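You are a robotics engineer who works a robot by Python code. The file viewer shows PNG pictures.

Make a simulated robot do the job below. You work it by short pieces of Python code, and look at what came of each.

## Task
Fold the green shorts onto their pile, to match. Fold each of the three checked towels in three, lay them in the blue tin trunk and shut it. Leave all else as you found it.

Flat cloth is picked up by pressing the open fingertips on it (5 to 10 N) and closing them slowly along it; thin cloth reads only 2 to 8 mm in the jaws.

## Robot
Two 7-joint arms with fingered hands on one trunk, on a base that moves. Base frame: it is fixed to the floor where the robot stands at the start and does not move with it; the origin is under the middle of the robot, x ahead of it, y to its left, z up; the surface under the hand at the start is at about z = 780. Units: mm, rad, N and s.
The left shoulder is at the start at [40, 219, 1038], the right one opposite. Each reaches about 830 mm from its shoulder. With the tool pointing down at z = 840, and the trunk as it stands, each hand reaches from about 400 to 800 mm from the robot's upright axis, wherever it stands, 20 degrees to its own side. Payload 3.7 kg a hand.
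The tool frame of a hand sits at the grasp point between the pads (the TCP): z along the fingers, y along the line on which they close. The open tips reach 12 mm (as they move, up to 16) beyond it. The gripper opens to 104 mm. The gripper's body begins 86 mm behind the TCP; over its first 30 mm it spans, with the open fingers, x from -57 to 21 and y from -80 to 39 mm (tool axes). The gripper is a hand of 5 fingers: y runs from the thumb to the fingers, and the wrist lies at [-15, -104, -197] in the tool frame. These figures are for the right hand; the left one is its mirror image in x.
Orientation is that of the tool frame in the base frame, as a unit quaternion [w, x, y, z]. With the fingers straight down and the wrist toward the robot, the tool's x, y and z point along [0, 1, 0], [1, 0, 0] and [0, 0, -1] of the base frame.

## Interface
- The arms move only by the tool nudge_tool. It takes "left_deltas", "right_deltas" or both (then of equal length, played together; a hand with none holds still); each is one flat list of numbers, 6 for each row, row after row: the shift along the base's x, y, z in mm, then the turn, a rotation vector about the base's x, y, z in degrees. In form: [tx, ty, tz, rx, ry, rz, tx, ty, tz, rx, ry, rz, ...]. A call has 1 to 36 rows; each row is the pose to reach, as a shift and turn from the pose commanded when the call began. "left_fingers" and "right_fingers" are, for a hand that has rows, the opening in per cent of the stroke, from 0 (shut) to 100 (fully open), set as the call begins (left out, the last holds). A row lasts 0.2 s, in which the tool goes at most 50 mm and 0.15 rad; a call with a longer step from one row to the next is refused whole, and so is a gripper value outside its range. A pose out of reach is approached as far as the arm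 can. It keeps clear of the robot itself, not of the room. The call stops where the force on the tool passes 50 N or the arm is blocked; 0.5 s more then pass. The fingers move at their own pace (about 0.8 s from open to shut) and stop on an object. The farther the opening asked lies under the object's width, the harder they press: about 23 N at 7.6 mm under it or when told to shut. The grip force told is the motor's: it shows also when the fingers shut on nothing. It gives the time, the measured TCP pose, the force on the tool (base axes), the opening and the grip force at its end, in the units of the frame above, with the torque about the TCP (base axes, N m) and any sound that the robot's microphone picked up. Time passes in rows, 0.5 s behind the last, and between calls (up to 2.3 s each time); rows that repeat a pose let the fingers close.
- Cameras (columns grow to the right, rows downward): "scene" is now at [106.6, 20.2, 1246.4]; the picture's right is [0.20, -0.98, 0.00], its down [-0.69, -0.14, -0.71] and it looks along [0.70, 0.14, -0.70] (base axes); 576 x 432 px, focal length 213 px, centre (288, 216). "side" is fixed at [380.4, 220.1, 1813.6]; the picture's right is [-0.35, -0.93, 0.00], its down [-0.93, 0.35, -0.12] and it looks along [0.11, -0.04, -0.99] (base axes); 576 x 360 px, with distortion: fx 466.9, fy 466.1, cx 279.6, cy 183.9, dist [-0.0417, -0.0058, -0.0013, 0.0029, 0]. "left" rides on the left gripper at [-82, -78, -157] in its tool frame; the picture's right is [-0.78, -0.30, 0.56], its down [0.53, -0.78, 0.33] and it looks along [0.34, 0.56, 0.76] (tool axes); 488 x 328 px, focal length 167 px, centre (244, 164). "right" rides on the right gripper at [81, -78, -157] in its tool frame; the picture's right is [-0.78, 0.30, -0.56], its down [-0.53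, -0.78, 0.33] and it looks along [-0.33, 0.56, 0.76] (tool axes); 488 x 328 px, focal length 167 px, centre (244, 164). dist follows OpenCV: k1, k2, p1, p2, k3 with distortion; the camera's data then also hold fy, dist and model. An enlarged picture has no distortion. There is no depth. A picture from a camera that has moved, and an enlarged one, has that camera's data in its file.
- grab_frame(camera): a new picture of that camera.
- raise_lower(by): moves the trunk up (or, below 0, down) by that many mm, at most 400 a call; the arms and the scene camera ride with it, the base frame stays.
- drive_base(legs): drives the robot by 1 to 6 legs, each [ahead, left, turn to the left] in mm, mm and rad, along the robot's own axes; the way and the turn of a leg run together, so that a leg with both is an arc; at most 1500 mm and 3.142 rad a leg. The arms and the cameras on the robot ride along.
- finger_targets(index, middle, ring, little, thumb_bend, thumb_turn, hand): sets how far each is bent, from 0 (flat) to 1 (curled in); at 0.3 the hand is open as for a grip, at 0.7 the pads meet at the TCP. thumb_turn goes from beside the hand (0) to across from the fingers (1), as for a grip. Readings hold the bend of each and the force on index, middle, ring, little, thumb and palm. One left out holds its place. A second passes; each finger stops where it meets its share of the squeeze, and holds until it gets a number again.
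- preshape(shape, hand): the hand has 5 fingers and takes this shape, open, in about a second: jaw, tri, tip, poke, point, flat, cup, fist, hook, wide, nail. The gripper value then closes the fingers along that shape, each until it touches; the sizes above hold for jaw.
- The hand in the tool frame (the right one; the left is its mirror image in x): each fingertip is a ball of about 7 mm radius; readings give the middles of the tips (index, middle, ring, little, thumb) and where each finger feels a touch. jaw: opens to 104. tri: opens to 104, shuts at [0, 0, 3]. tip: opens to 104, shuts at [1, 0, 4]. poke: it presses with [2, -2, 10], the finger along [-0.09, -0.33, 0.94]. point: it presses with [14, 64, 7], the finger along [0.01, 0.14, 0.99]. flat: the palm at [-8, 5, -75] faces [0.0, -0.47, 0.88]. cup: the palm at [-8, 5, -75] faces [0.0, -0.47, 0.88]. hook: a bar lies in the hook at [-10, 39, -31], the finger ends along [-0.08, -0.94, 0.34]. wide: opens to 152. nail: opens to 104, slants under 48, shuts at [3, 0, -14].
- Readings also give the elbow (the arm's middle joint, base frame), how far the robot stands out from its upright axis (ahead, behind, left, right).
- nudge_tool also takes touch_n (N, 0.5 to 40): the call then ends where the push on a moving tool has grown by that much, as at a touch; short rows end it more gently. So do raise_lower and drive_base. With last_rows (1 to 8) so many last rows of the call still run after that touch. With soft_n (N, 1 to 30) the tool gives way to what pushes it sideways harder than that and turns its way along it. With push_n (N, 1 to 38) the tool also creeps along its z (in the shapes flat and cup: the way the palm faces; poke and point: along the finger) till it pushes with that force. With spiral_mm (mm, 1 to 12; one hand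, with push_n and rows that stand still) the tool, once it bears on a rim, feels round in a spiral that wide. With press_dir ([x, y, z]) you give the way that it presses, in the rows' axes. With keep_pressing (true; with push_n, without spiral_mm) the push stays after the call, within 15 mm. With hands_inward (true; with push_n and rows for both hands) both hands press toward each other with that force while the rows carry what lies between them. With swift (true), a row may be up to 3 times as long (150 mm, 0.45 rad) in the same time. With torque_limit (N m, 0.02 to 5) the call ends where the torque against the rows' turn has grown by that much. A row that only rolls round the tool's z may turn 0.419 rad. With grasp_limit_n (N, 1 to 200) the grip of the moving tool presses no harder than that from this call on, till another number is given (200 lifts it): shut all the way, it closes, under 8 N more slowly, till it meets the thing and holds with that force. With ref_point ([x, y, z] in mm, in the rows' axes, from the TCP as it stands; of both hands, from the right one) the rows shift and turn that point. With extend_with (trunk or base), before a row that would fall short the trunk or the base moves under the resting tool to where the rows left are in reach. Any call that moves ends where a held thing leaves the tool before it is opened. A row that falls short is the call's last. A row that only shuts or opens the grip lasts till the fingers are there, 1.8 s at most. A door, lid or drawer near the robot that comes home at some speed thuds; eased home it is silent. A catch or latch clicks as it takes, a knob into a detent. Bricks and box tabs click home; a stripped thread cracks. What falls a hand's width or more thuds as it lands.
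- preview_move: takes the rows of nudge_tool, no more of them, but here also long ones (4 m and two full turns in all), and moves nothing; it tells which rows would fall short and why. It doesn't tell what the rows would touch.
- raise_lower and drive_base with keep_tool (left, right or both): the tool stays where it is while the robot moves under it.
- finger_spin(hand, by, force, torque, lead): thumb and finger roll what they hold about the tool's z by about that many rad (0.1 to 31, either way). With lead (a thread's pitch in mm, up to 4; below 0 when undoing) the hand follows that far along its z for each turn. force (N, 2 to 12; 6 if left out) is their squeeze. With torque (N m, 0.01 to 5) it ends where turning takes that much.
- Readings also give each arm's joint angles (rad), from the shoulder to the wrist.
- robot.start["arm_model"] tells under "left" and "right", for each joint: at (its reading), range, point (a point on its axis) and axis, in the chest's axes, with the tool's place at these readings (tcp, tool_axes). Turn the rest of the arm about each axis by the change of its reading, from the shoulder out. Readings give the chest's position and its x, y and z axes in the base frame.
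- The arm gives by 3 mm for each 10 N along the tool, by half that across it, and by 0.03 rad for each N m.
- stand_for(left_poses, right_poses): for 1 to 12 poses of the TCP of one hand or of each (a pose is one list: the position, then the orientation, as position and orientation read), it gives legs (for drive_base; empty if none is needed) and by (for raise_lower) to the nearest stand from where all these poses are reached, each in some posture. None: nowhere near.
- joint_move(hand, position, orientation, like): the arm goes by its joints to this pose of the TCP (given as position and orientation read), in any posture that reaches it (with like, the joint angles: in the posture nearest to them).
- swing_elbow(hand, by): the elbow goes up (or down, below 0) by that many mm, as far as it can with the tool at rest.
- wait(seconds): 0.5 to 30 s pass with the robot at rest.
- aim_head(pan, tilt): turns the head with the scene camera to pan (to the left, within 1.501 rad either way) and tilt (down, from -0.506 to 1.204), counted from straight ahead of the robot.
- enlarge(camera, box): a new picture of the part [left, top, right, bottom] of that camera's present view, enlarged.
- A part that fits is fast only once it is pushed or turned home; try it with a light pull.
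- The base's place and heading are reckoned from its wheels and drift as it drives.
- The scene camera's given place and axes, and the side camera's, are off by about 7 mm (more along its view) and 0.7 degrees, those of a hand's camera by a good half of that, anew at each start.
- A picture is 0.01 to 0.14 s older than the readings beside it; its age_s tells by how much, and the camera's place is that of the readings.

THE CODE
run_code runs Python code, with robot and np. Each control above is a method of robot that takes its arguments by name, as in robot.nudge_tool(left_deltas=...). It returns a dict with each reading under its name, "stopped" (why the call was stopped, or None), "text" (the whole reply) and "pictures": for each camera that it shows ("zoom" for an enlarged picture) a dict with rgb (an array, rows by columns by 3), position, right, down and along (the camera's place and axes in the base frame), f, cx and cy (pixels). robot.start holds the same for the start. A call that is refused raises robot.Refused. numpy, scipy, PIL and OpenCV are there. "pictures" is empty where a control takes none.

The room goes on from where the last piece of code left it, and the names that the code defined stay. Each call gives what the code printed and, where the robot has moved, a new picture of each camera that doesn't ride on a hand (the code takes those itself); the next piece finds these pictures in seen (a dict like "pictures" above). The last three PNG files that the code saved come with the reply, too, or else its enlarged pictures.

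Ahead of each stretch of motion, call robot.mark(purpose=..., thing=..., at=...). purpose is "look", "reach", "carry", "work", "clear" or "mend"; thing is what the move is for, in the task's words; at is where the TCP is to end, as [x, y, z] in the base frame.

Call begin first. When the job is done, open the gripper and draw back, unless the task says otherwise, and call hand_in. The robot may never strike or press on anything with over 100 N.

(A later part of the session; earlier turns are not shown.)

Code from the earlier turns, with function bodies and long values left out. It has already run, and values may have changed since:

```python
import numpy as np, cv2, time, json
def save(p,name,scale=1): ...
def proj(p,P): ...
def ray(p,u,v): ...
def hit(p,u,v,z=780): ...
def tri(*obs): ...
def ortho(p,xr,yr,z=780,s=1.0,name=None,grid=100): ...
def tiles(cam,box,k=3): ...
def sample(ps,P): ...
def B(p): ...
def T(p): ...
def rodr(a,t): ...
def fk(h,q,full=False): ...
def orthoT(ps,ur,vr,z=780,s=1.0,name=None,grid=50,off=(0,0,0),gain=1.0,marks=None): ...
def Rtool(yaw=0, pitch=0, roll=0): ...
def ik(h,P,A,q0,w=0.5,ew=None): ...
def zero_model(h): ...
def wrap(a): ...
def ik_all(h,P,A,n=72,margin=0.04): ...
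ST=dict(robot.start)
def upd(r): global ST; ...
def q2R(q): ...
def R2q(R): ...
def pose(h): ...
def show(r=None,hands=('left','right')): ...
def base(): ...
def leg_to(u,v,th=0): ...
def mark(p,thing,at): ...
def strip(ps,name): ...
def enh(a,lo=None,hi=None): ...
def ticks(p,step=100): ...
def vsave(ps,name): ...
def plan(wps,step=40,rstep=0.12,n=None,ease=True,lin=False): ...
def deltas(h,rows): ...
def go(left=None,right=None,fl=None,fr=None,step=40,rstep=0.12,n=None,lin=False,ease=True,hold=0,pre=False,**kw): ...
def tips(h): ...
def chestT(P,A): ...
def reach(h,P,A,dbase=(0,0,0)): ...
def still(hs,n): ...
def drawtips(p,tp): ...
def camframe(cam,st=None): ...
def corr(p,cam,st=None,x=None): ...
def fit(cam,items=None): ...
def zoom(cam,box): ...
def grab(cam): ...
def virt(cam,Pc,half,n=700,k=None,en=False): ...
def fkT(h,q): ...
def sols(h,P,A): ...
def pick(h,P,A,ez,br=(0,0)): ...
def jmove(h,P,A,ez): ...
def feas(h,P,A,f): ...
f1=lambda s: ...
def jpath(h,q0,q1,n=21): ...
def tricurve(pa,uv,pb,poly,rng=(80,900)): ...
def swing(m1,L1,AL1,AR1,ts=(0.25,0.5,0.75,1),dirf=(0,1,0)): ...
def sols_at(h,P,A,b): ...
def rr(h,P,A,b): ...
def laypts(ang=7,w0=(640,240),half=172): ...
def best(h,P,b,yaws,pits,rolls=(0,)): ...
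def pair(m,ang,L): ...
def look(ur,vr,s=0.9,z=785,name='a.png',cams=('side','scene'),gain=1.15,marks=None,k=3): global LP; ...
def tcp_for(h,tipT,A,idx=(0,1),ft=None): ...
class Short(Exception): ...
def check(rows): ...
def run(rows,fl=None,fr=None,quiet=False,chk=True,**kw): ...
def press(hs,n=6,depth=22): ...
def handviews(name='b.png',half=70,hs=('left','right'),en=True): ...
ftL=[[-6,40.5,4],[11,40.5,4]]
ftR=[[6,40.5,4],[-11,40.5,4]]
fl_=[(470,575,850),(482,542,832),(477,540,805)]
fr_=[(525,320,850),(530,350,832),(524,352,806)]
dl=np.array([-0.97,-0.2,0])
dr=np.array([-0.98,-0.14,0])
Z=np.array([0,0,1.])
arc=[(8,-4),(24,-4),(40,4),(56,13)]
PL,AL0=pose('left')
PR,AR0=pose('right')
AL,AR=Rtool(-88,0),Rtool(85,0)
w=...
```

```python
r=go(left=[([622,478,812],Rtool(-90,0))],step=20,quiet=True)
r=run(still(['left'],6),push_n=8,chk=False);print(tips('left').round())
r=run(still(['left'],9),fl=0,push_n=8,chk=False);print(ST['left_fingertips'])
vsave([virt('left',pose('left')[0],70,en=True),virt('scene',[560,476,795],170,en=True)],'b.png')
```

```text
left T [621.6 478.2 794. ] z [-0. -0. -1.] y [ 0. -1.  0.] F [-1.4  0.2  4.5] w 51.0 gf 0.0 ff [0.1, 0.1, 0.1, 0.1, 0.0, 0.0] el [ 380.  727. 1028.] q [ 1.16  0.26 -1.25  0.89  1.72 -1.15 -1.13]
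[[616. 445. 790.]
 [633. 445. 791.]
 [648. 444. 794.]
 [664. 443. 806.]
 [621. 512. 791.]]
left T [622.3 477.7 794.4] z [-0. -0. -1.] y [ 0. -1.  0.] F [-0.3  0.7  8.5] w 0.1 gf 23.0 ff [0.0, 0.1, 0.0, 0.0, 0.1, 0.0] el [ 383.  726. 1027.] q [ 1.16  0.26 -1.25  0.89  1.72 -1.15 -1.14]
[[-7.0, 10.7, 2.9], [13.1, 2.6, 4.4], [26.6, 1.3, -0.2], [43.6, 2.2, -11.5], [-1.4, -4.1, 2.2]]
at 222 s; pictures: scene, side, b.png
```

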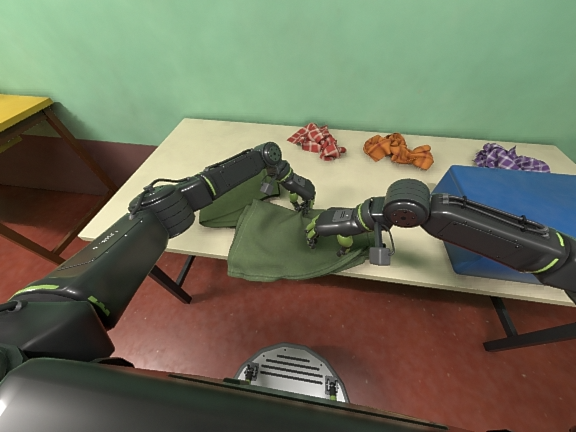

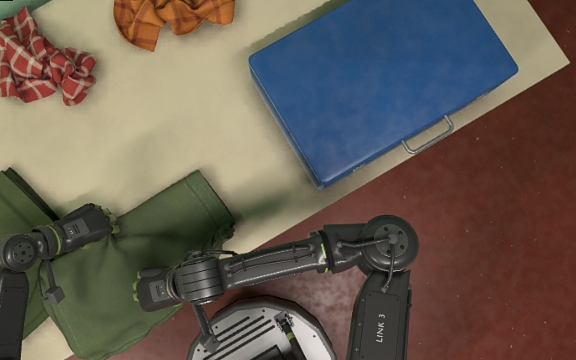

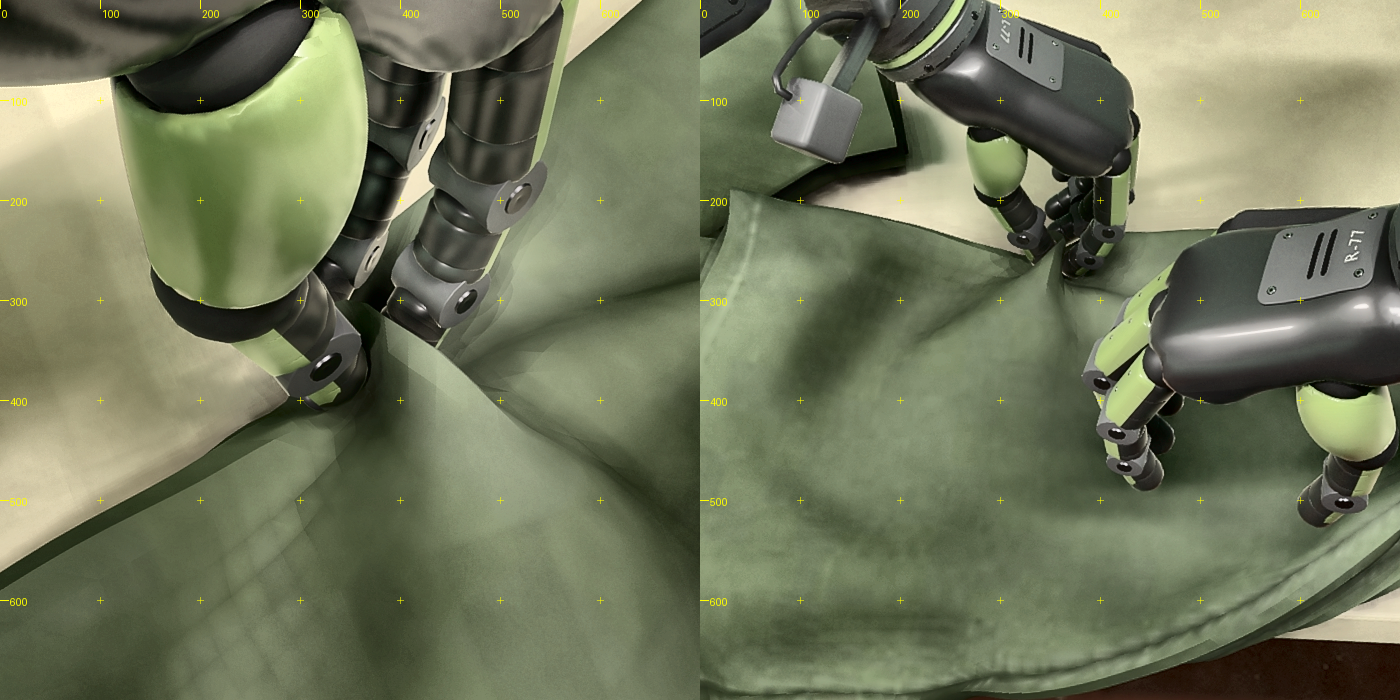

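```python
PL,AL=pose('left')
w=dict(left=[(PL+[6,0,7],Rtool(-90,0,2)),(PL+[42,0,9],Rtool(-90,0,10))],right=[([442,440,865],Rtool(82,0)),([448,478,835],Rtool(90,0))])
mark('reach','green shorts',[448,478,795])
r=go(**w,step=14)
look((340,750),(170,750),s=1.25,z=792,cams=('side','scene'))
vsave([virt('left',pose('left')[0],90,en=True),virt('right',[440,476,795],90,en=True)],'b.png')
```

```text
left T [662.7 477.6 799.6] z [ 0.17  0.01 -0.99] y [-0.   -1.   -0.01] F [-1.7  0.5  2.6] w 0.1 gf 23.3 ff [0.1, 0.1, 0.1, 0.0, 0.0, 0.0] el [ 387.  721. 1035.] q [ 1.17  0.23 -1.23  0.85  1.65 -1.05 -1.23]
right T [448.  478.6 836. ] z [ 0. -0. -1.] y [ 0.  1. -0.] F [ 0.2  0.7 -0.3] w 52.0 gf 0.1 ff [0.1, 0.0, 0.0, 0.1, 0.1, 0.1] el [ 367.  100. 1035.] q [ 1.16  0.49 -1.44  1.82  1.39 -0.98 -0.33]
at 225 s; pictures: scene, side, a.png, b.png
```

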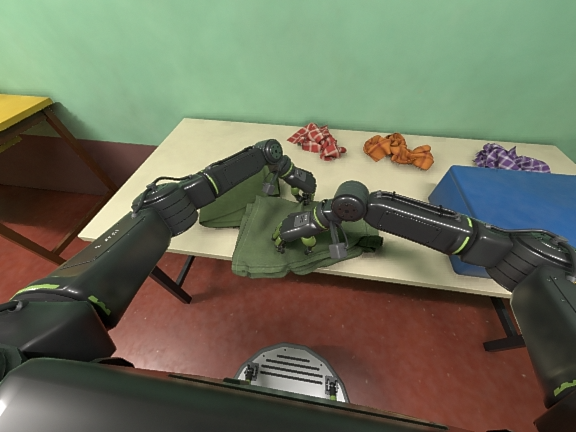

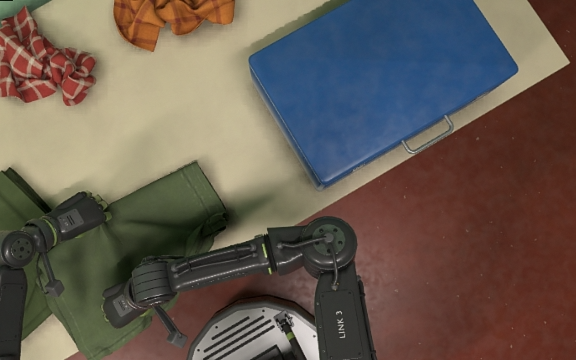

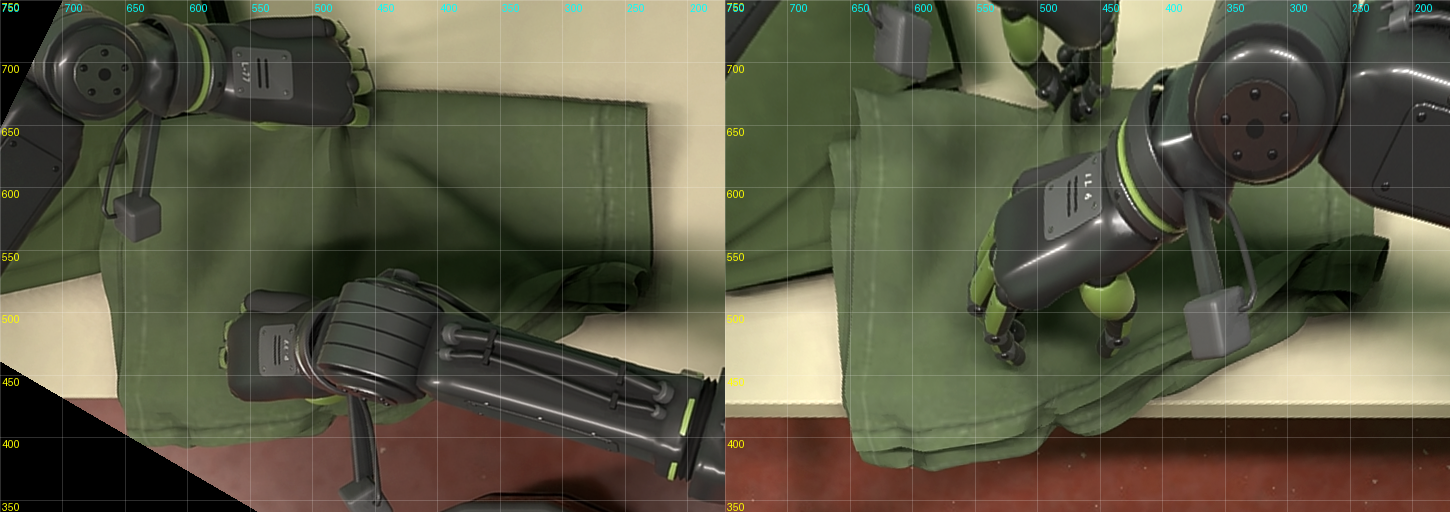

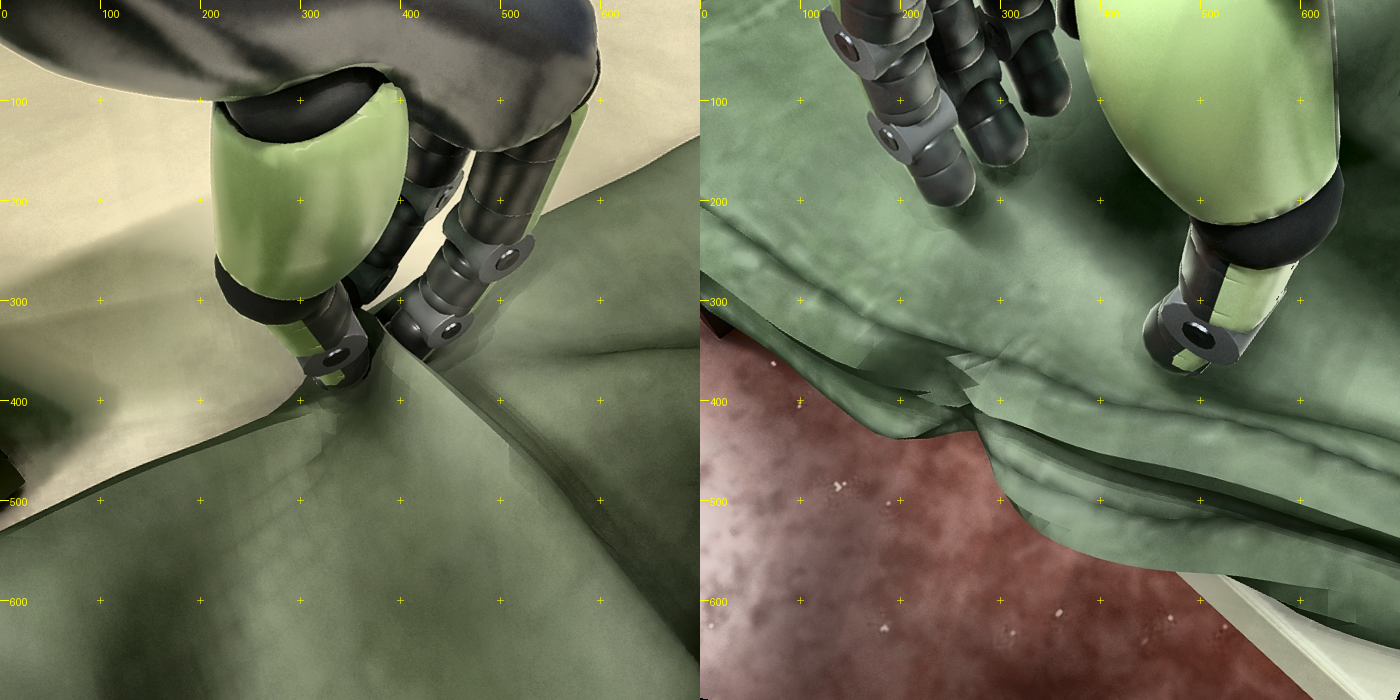

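```python
r=go(right=[([449,479,812],Rtool(90,0))],step=20,quiet=True)
r=run(still(['right'],6),push_n=8,chk=False);print(tips('right').round())
r=run(still(['right'],9),fr=0,push_n=8,chk=False);print(ST['right_fingertips'])
PL,AL=pose('left');PR,AR=pose('right')
mark('carry','green shorts',[660,478,880])
r=go(left=[(PL+[0,0,80],AL)],right=[(PR+[-2,0,85],AR)],step=18)
vsave([virt('right',pose('right')[0]-[0,0,40],130,en=True),virt('scene',[520,476,820],240,en=True)],'b.png')
```

```text
right T [448.8 479.9 796.3] z [ 0.  0. -1.] y [0. 1. 0.] F [ 0.6 -0.2  8.4] w 51.9 gf 0.0 ff [0.1, 0.0, 0.0, 0.0, 0.0, 0.0] el [ 358.  101. 1013.] q [ 1.09  0.47 -1.46  1.74  1.36 -0.92 -0.39]
[[443. 512. 793.]
 [459. 514. 794.]
 [476. 514. 797.]
 [491. 516. 808.]
 [449. 445. 793.]]
right T [450.2 480.5 794. ] z [ 0.    0.01 -1.  ] y [-0.    1.    0.01] F [1.3 1.9 7. ] w 13.5 gf 22.8 ff [0.0, 0.1, 0.1, 0.0, 0.1, 0.0] el [ 357.  104. 1012.] q [ 1.08  0.47 -1.46  1.74  1.36 -0.91 -0.39]
[[6.6, 9.9, 3.2], [-10.8, 10.3, 2.8], [-26.7, 10.0, 1.4], [-42.6, 10.6, -11.7], [0.9, -8.6, -0.2]]
left T [665.8 478.5 878.2] z [ 0.17  0.01 -0.99] y [-0.   -1.   -0.01] F [-1.8 -0.5 -1.4] w 0.1 gf 22.9 ff [0.0, 0.0, 0.1, 0.1, 0.1, 0.0] el [ 397.  740. 1073.] q [ 1.3   0.29 -1.24  0.97  1.67 -1.14 -1.09]
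right T [446.9 478.9 875.7] z [-0.  0. -1.] y [0. 1. 0.] F [ 1.4 -0.3 -0.2] w 0.0 gf 22.7 ff [0.1, 0.1, 0.0, 0.0, 0.0, 0.0] el [ 368.   98. 1049.] q [ 1.21  0.49 -1.38  1.86  1.44 -1.05 -0.29]
at 232 s; pictures: scene, side, b.png
```

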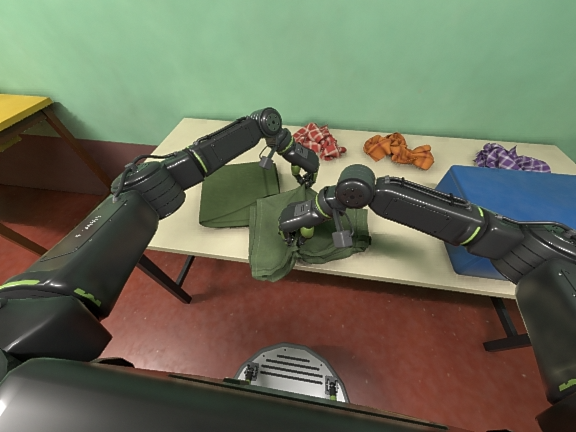

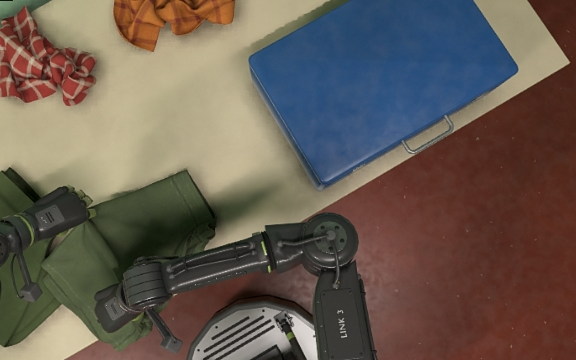

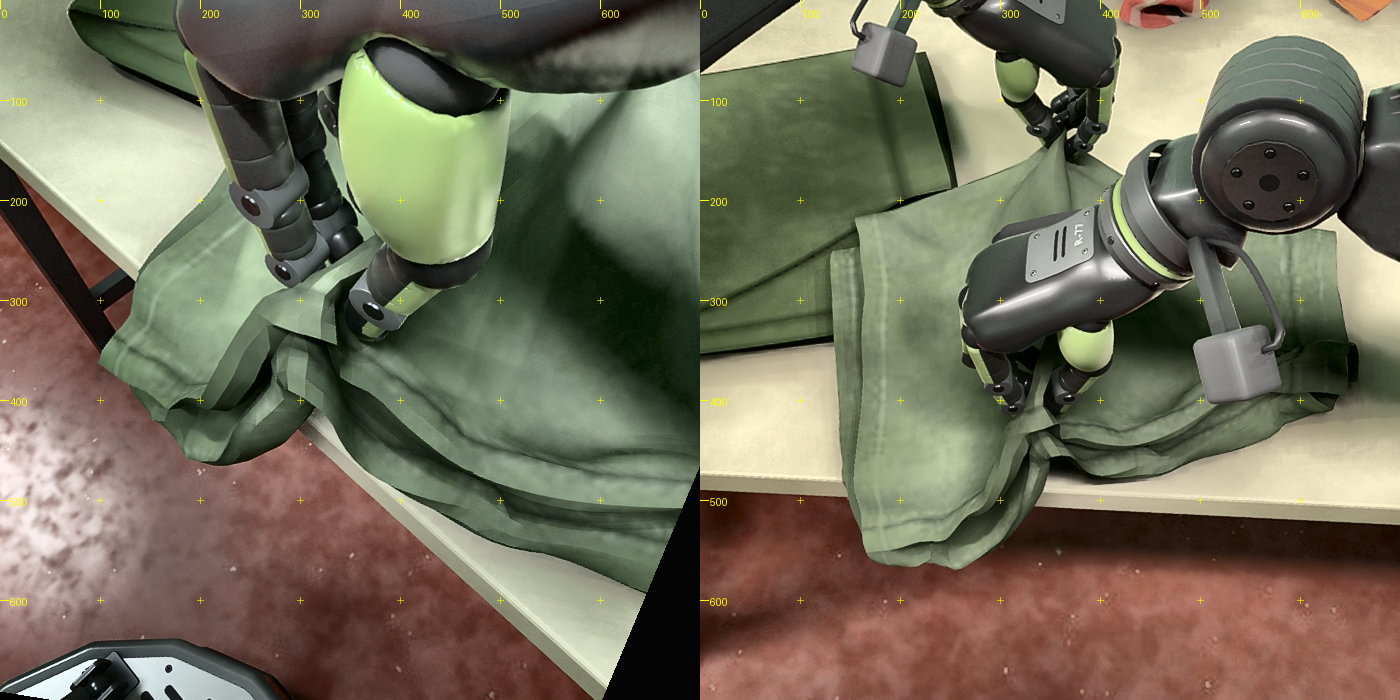

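```python
PL,AL=pose('left');PR,AR=pose('right')
r=go(left=[([690,485,1085],Rtool(-88,0,18))],right=[([472,485,1085],Rtool(90,0,-8))],step=28)
vsave([virt('right',[520,485,950],220,en=True),virt('scene',[560,476,950],240,en=True)],'b.png')
dP=np.array([-0.31,0.95,0]);eP=np.array([0.95,0.31,0])
F0=np.array([783,884,0.])
def ptsP(s,z): m=F0-dP*s+[0,0,z]; return m-eP*30,m-eP*248
res=[]
for ub in (170,200,230):
  for vb in (520,580,640,700):
    for hd in (0,10,20):
        b=(ub,vb,hd,1146);n=[]
        for s,z,rl in ((330,1085,18),(160,930,12),(0,820,8)):
            a,c=ptsP(s,z);n+=[len(sols_at('left',a,Rtool(-72,0,rl),b)),len(sols_at('right',c,Rtool(105,0,-5),b))]
        res.append((min(n),sum(n),b,n))
for x in sorted(res,reverse=True)[:8]: print(x)
```

```text
left T [ 690.1  484.1 1086.7] z [ 0.31  0.   -0.95] y [ 0.03 -1.    0.01] F [-1.7 -0.8  0. ] w 0.1 gf 22.4 ff [0.0, 0.0, 0.1, 0.0, 0.0, 0.1] el [ 404.  735. 1172.] q [ 1.62  0.27 -1.13  0.95  1.67 -1.33 -0.98]
right T [ 472.4  484.3 1082.5] z [ 0.13  0.   -0.99] y [-0.  1.  0.] F [ 1.6  0.  -1.2] w 0.0 gf 22.7 ff [0.0, 0.1, 0.0, 0.0, 0.0, 0.1] el [ 396.  116. 1161.] q [ 1.59  0.41 -1.15  1.79  1.68 -1.32 -0.21]
(9, 81, (230, 520, 10, 1146), [13, 9, 16, 13, 19, 11])
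(9, 79, (200, 520, 10, 1146), [12, 9, 16, 12, 19, 11])
(9, 77, (230, 580, 10, 1146), [11, 9, 15, 12, 16, 14])
(8, 83, (170, 580, 0, 1146), [15, 8, 18, 12, 20, 10])
(8, 78, (200, 580, 0, 1146), [14, 8, 17, 12, 16, 11])
(8, 73, (230, 580, 0, 1146), [15, 8, 14, 12, 13, 11])
(7, 78, (200, 640, 0, 1146), [13, 7, 16, 12, 16, 14])
(7, 74, (230, 640, 0, 1146), [13, 7, 15, 11, 14, 14])
at 237 s; pictures: scene, side, b.png
```

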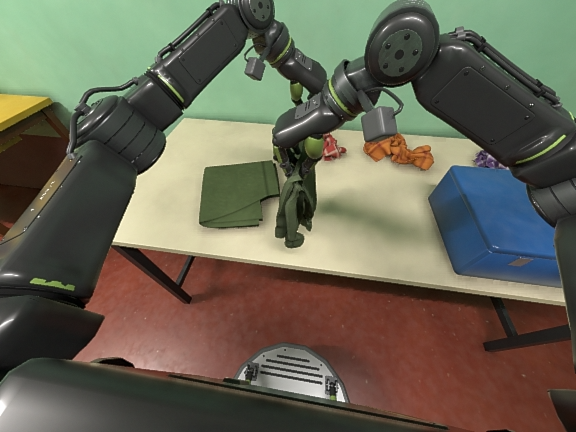

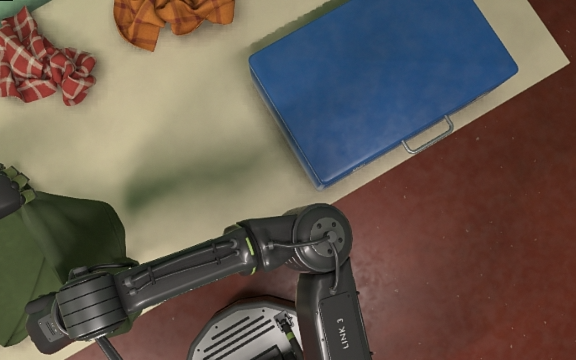

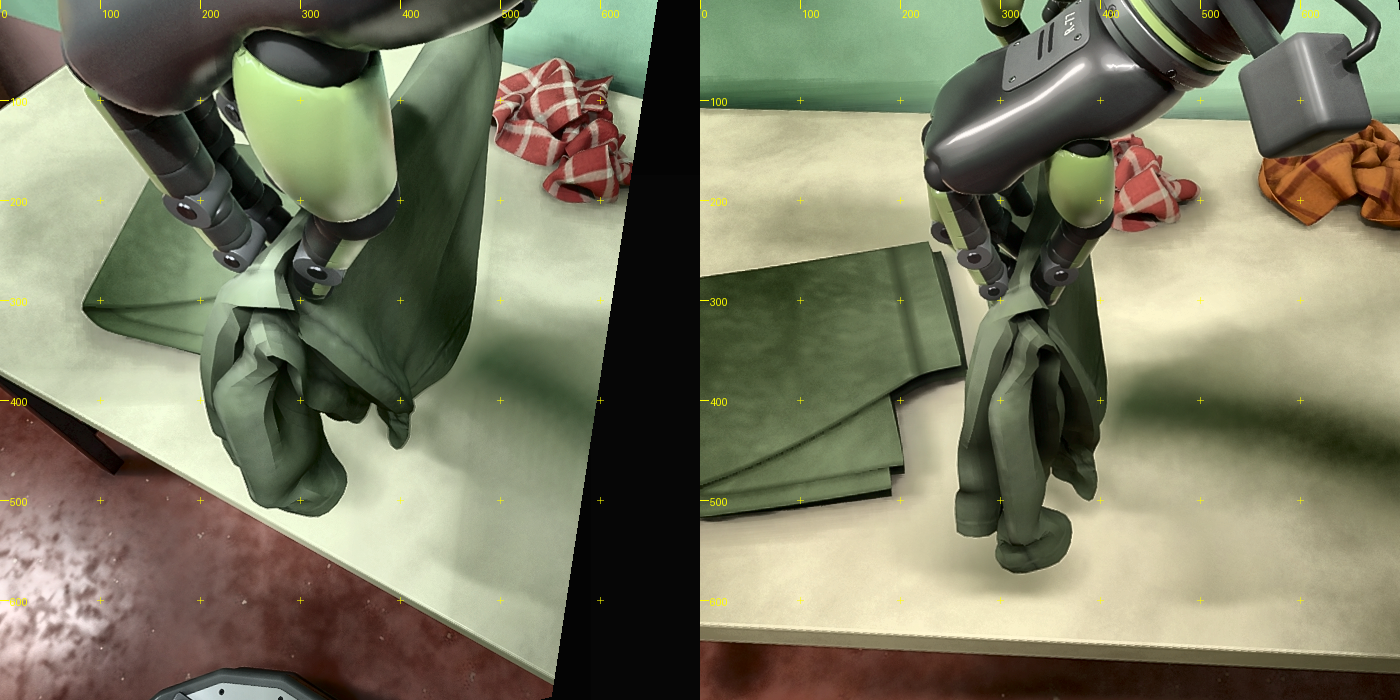

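```python
mark('carry','green shorts',[755,875,820])
r=upd(robot.drive_base(legs=[leg_to(205,530,np.radians(7))]));show(r);print(base())
look((430,960),(480,980),s=1.4,z=805,cams=('scene','right'),k=4)
```

```text
left T [ 825.5  645.5 1086.5] z [ 0.31  0.04 -0.95] y [ 0.16 -0.99  0.01] F [-2.2 -1.  -2. ] w 0.1 gf 23.2 ff [0.1, 0.1, 0.0, 0.1, 0.0, 0.1] el [ 510.  860. 1174.] q [ 1.62  0.28 -1.13  0.96  1.67 -1.33 -0.98]
right T [ 609.   618.7 1082.8] z [ 0.13  0.02 -0.99] y [-0.13  0.99  0.01] F [ 1.5  1.2 -0.7] w 0.0 gf 22.9 ff [0.0, 0.1, 0.1, 0.1, 0.0, 0.0] el [ 579.  248. 1164.] q [ 1.59  0.41 -1.15  1.79  1.68 -1.32 -0.21]
(array([196.7, 529.4]), 0.131, 1147.4)
at 243 s; pictures: scene, side, a.png
```

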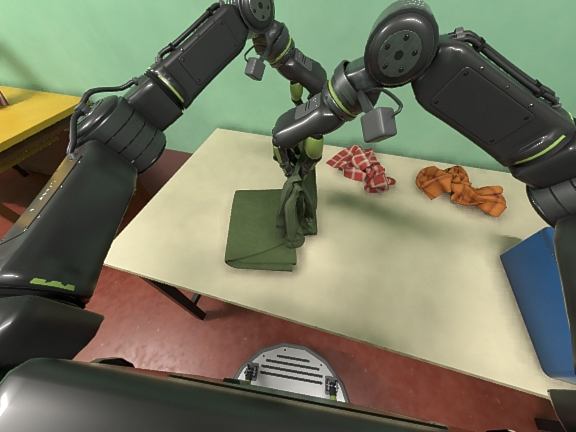

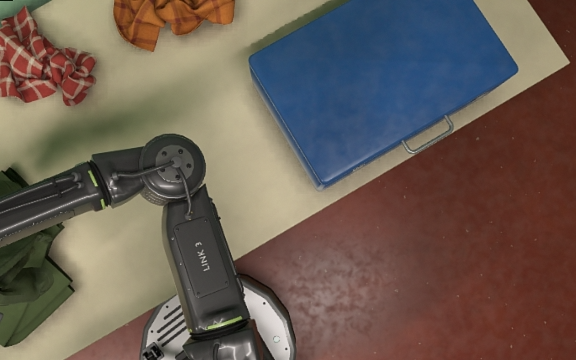

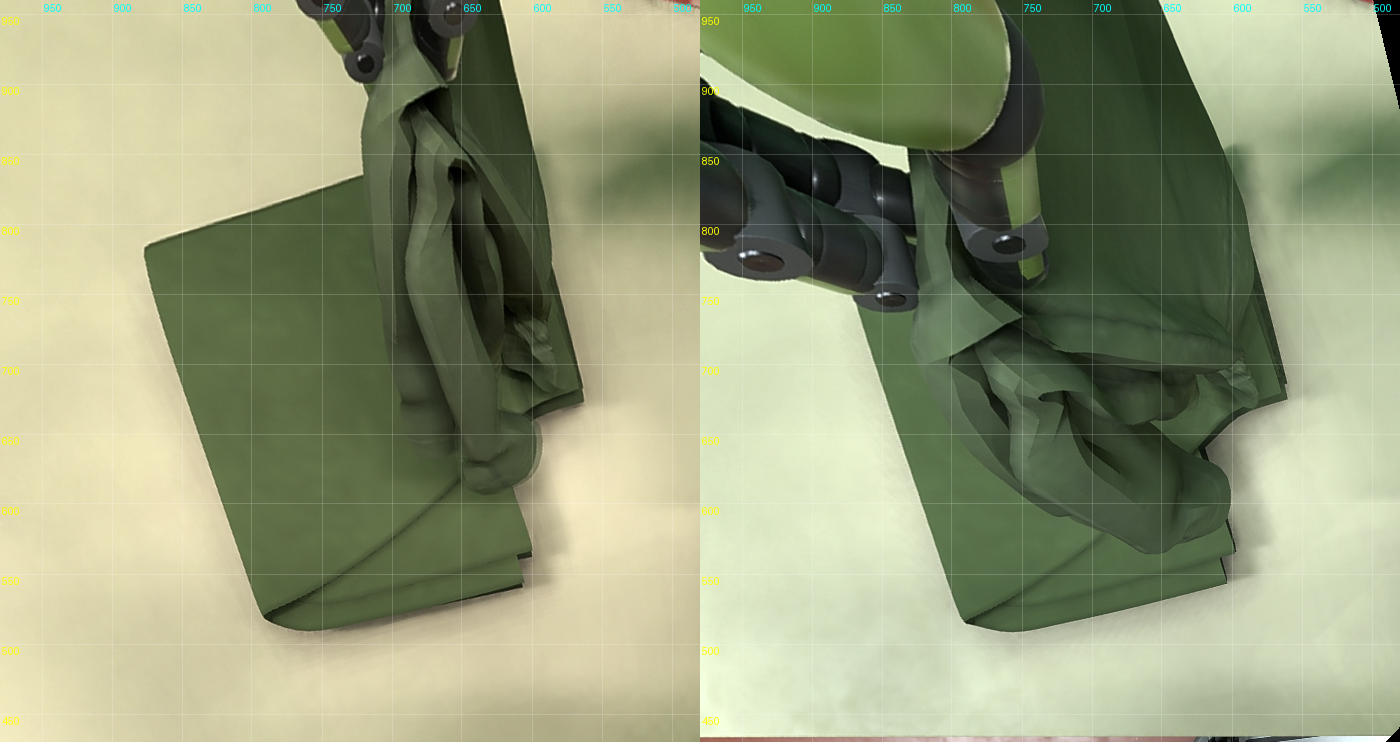

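```python
dP=np.array([-0.305,0.952,0]);eP=np.array([0.952,0.305,0]);F0=np.array([783,876,0.])
def ptsP(s,z): m=F0-dP*s+[0,0,z]; return m-eP*32,m-eP*249
wl=[];wr=[]
for s,z,rl,p in ((318,1090,20,0),(288,1055,18,2),(218,985,14,5),(125,897,10,10),(70,850,7,14)):
    a,c=ptsP(s,z);wl.append((a,Rtool(-72,p,rl)));wr.append((c,Rtool(102,-p*0.7,-6)))
r=go(left=wl,right=wr,step=22)
vsave([virt('scene',[660,720,820],230,en=True),virt('right',[620,700,820],200,en=True)],'b.png')
```

```text
left T [773.3 802.9 850. ] z [ 0.19 -0.19 -0.96] y [ 0.27 -0.93  0.24] F [-1.  -0.9  0.2] w 0.1 gf 22.9 ff [0.0, 0.1, 0.0, 0.1, 0.0, 0.0] el [ 427.  953. 1030.] q [ 1.07  0.63 -0.98  0.98  1.92 -1.17 -1.39]
right T [568.1 736.  851.1] z [ 0.14 -0.14 -0.98] y [-0.19  0.97 -0.17] F [ 0.7 -0.1  0.6] w 0.0 gf 22.7 ff [0.1, 0.0, 0.1, 0.1, 0.1, 0.1] el [ 567.  370. 1054.] q [ 1.27  0.01 -1.5   1.52  1.25 -1.14 -0.19]
at 249 s; pictures: scene, side, b.png
```

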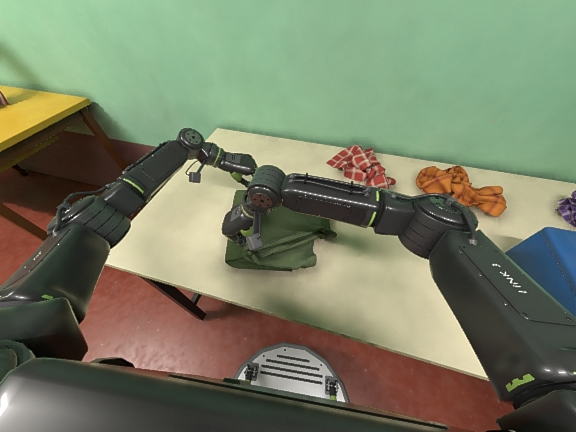

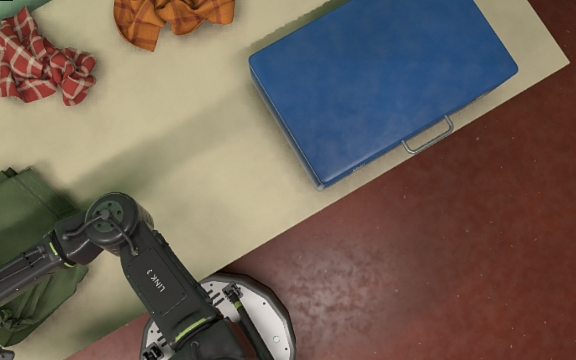

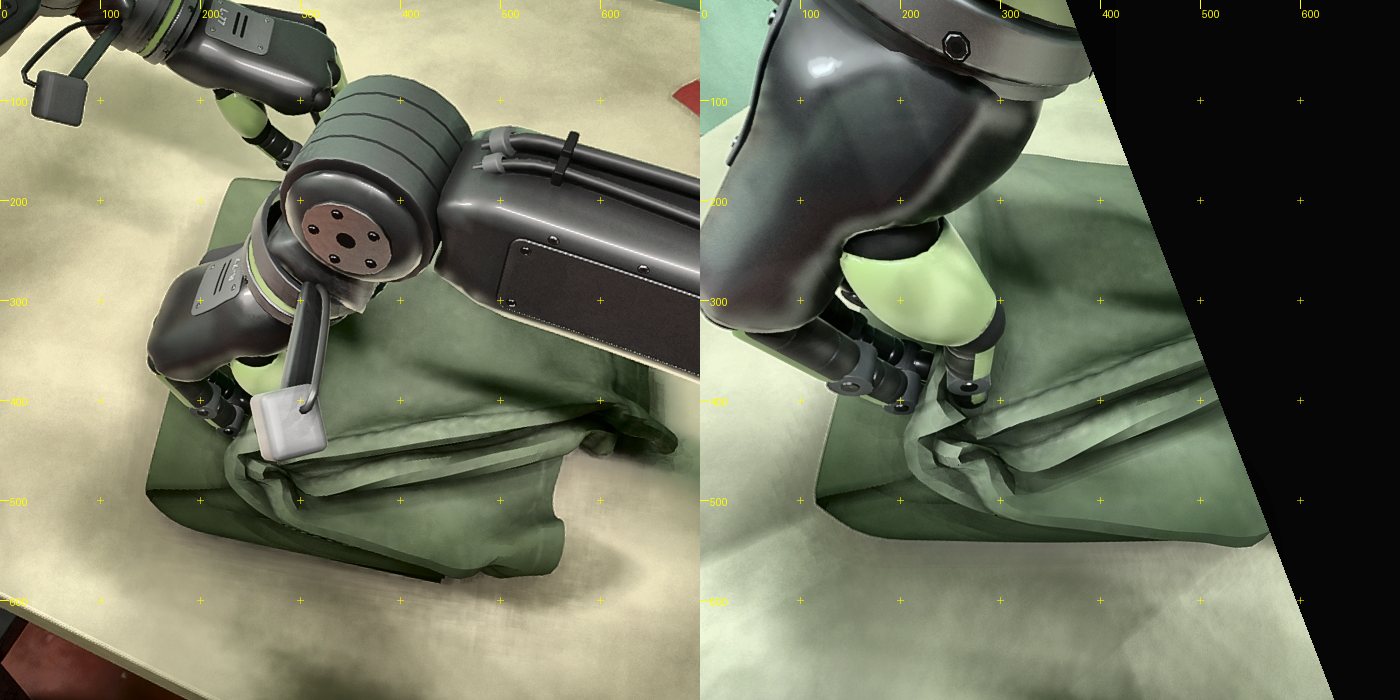

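```python
a,c=ptsP(10,824);AL,AR=Rtool(-72,22,5),Rtool(100,-14,-5)
r=go(left=[(a,AL)],right=[(c,AR)],step=14)
PL,AL=pose('left');PR,AR=pose('right')
mark('clear','green shorts',[700,950,960])
r=run({'left':[(PL+dP*s+[0,0,z],AL) for s,z in ((0,0),(1,0),(3,2),(6,10),(10,28))],'right':[(PR+dP*s+[0,0,z],AR) for s,z in ((0,0),(1,0),(3,2),(6,10),(8,28))]},fl=24,fr=24,quiet=True)
r=go(left=[([730,900,910],Rtool(-55,15)),([620,960,980],Rtool(-10,5))],right=[([545,760,910],Rtool(85,-8)),([600,400,990],Rtool(25,0))],step=38,rstep=0.14)
look((430,960),(480,980),s=1.4,z=812,cams=('scene','side'),k=4)
vsave([virt('scene',[660,720,810],230,en=True)],'b.png')
```

```text
left T [756.  852.8 827.6] z [ 0.2  -0.34 -0.92] y [ 0.25 -0.89  0.38] F [-1.  -3.7  5.6] w 0.1 gf 23.1 ff [0.0, 0.0, 0.0, 0.0, 0.0, 0.0] el [ 418.  951. 1019.] q [ 1.01  0.62 -0.85  0.72  2.06 -1.34 -1.68]
right T [548.4 788.8 827.7] z [ 0.13 -0.23 -0.96] y [-0.14  0.96 -0.25] F [ 2.2 -3.7  8.5] w 0.0 gf 23.3 ff [0.1, 0.0, 0.0, 0.0, 0.1, 0.1] el [ 544.  441. 1053.] q [ 1.25 -0.22 -1.54  1.27  1.2  -1.16 -0.14]
left T [618.7 959.3 980.4] z [ 0.08 -0.01 -1.  ] y [ 0.98 -0.18  0.08] F [0.2 0.4 0.8] w 26.4 gf 0.1 ff [0.0, 0.1, 0.1, 0.1, 0.1, 0.1] el [ 223. 1068. 1129.] q [ 1.02  1.46 -0.91  1.93  1.43 -0.99  0.18]
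right T [600.3 398.2 989. ] z [ 0. -0. -1.] y [ 0.91  0.42 -0.  ] F [-0.2 -0.2 -1.1] w 24.1 gf 0.0 ff [0.0, 0.0, 0.0, 0.1, 0.0, 0.1] el [ 454.   57. 1143.] q [ 1.47  1.14 -1.28  2.45  1.15 -1.38  1.01]
at 258 s; pictures: scene, side, a.png, b.png
```

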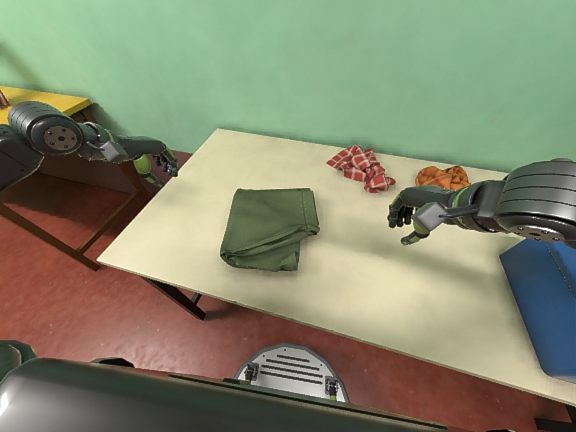

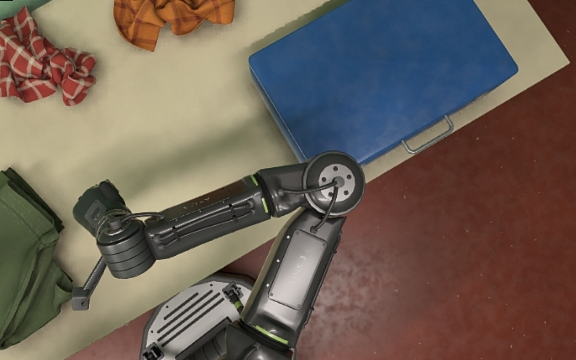

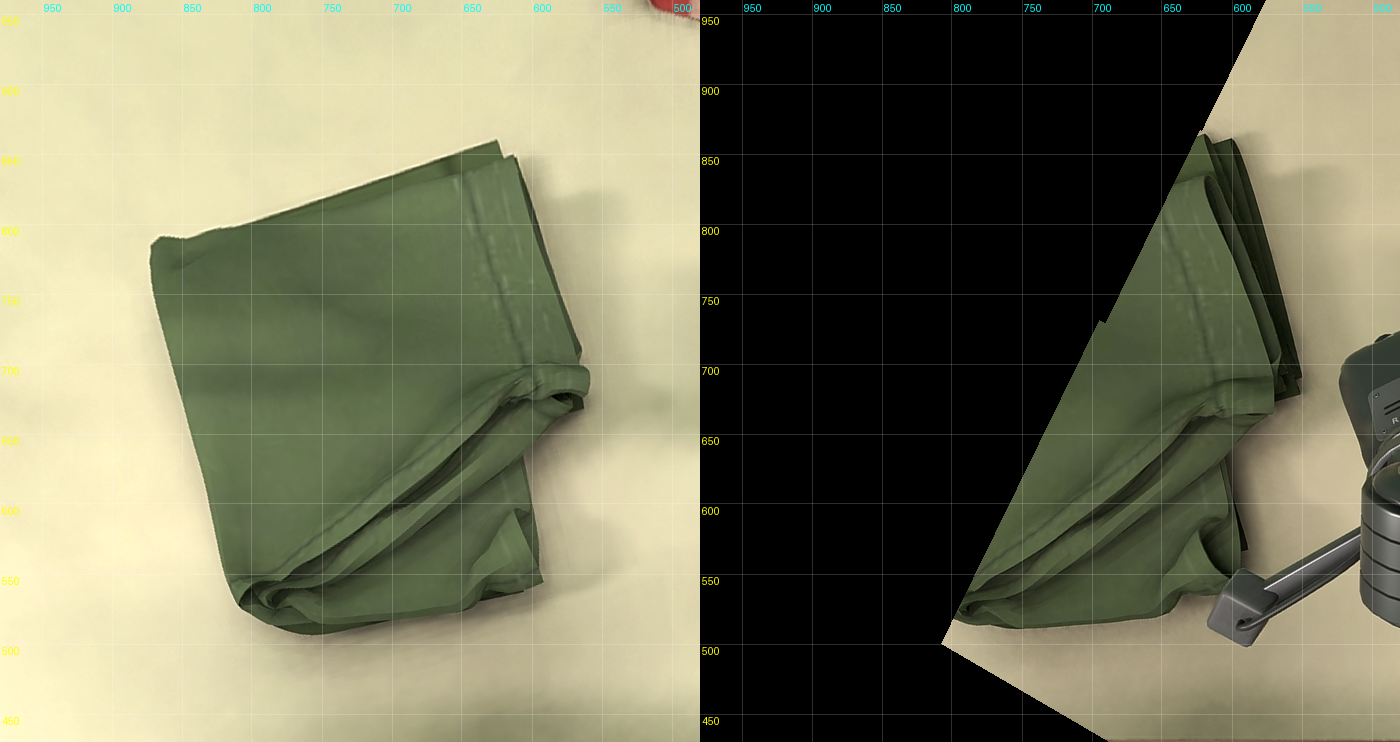

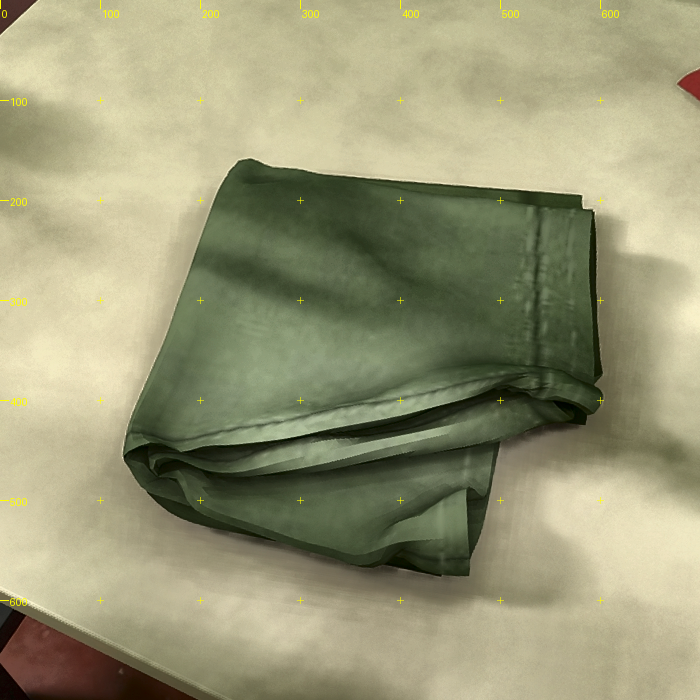

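```python
c=[660,630,820]
W={k:virt(k,c,130,en=True) for k in ('side','scene','left','right')}
vsave([W['side'],W['scene']],'a.png');vsave([W['left'],W['right']],'b.png')
```

```text
at 258 s; pictures: a.png, b.png
```

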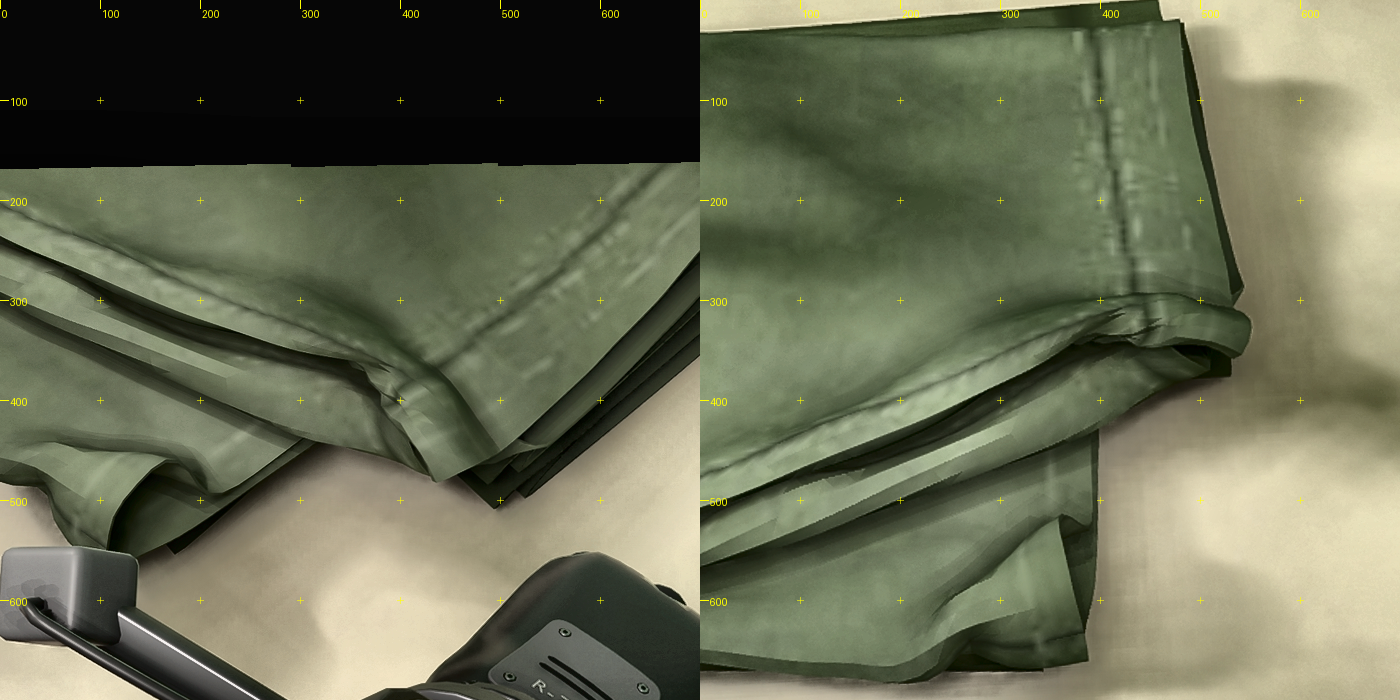

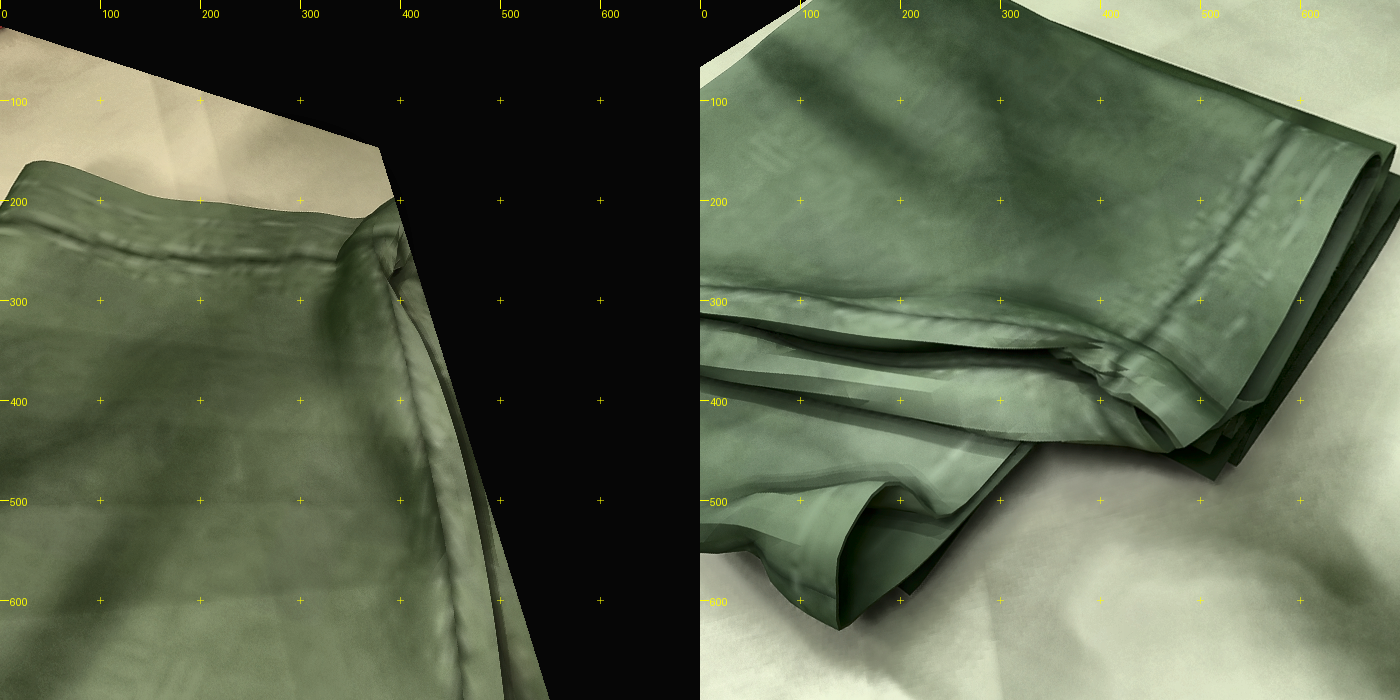

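```python
for a,b in (((387,660),(138,628)),((358,516),(185,482)),((551,325),(478,447)),((435,295),(440,340)),((479,22),(675,153))):
    X,e=tri((W['scene'],*a),(W['right'],*b));print(T(X).round(),e)
c=[1050,450,800]
Wr={k:virt(k,c,190) for k in ('side','scene','left','right')}
vsave([Wr['side'],Wr['scene']],'a.png');vsave([Wr['left'],Wr['right']],'b.png')
c=[1020,100,800]
Wo={k:virt(k,c,190) for k in ('side','scene')}
vsave([Wo['side'],Wo['scene']],'c.png')
```

```text
[539. 591. 822.] [0.9, 0.9]
[574. 608. 850.] [1.3, 1.3]
[649. 556. 862.] [5.9, 5.9]
[678. 602. 838.] [0.2, 0.2]
[821. 610. 836.] [1.4, 1.4]
at 258 s; pictures: a.png, b.png, c.png
```

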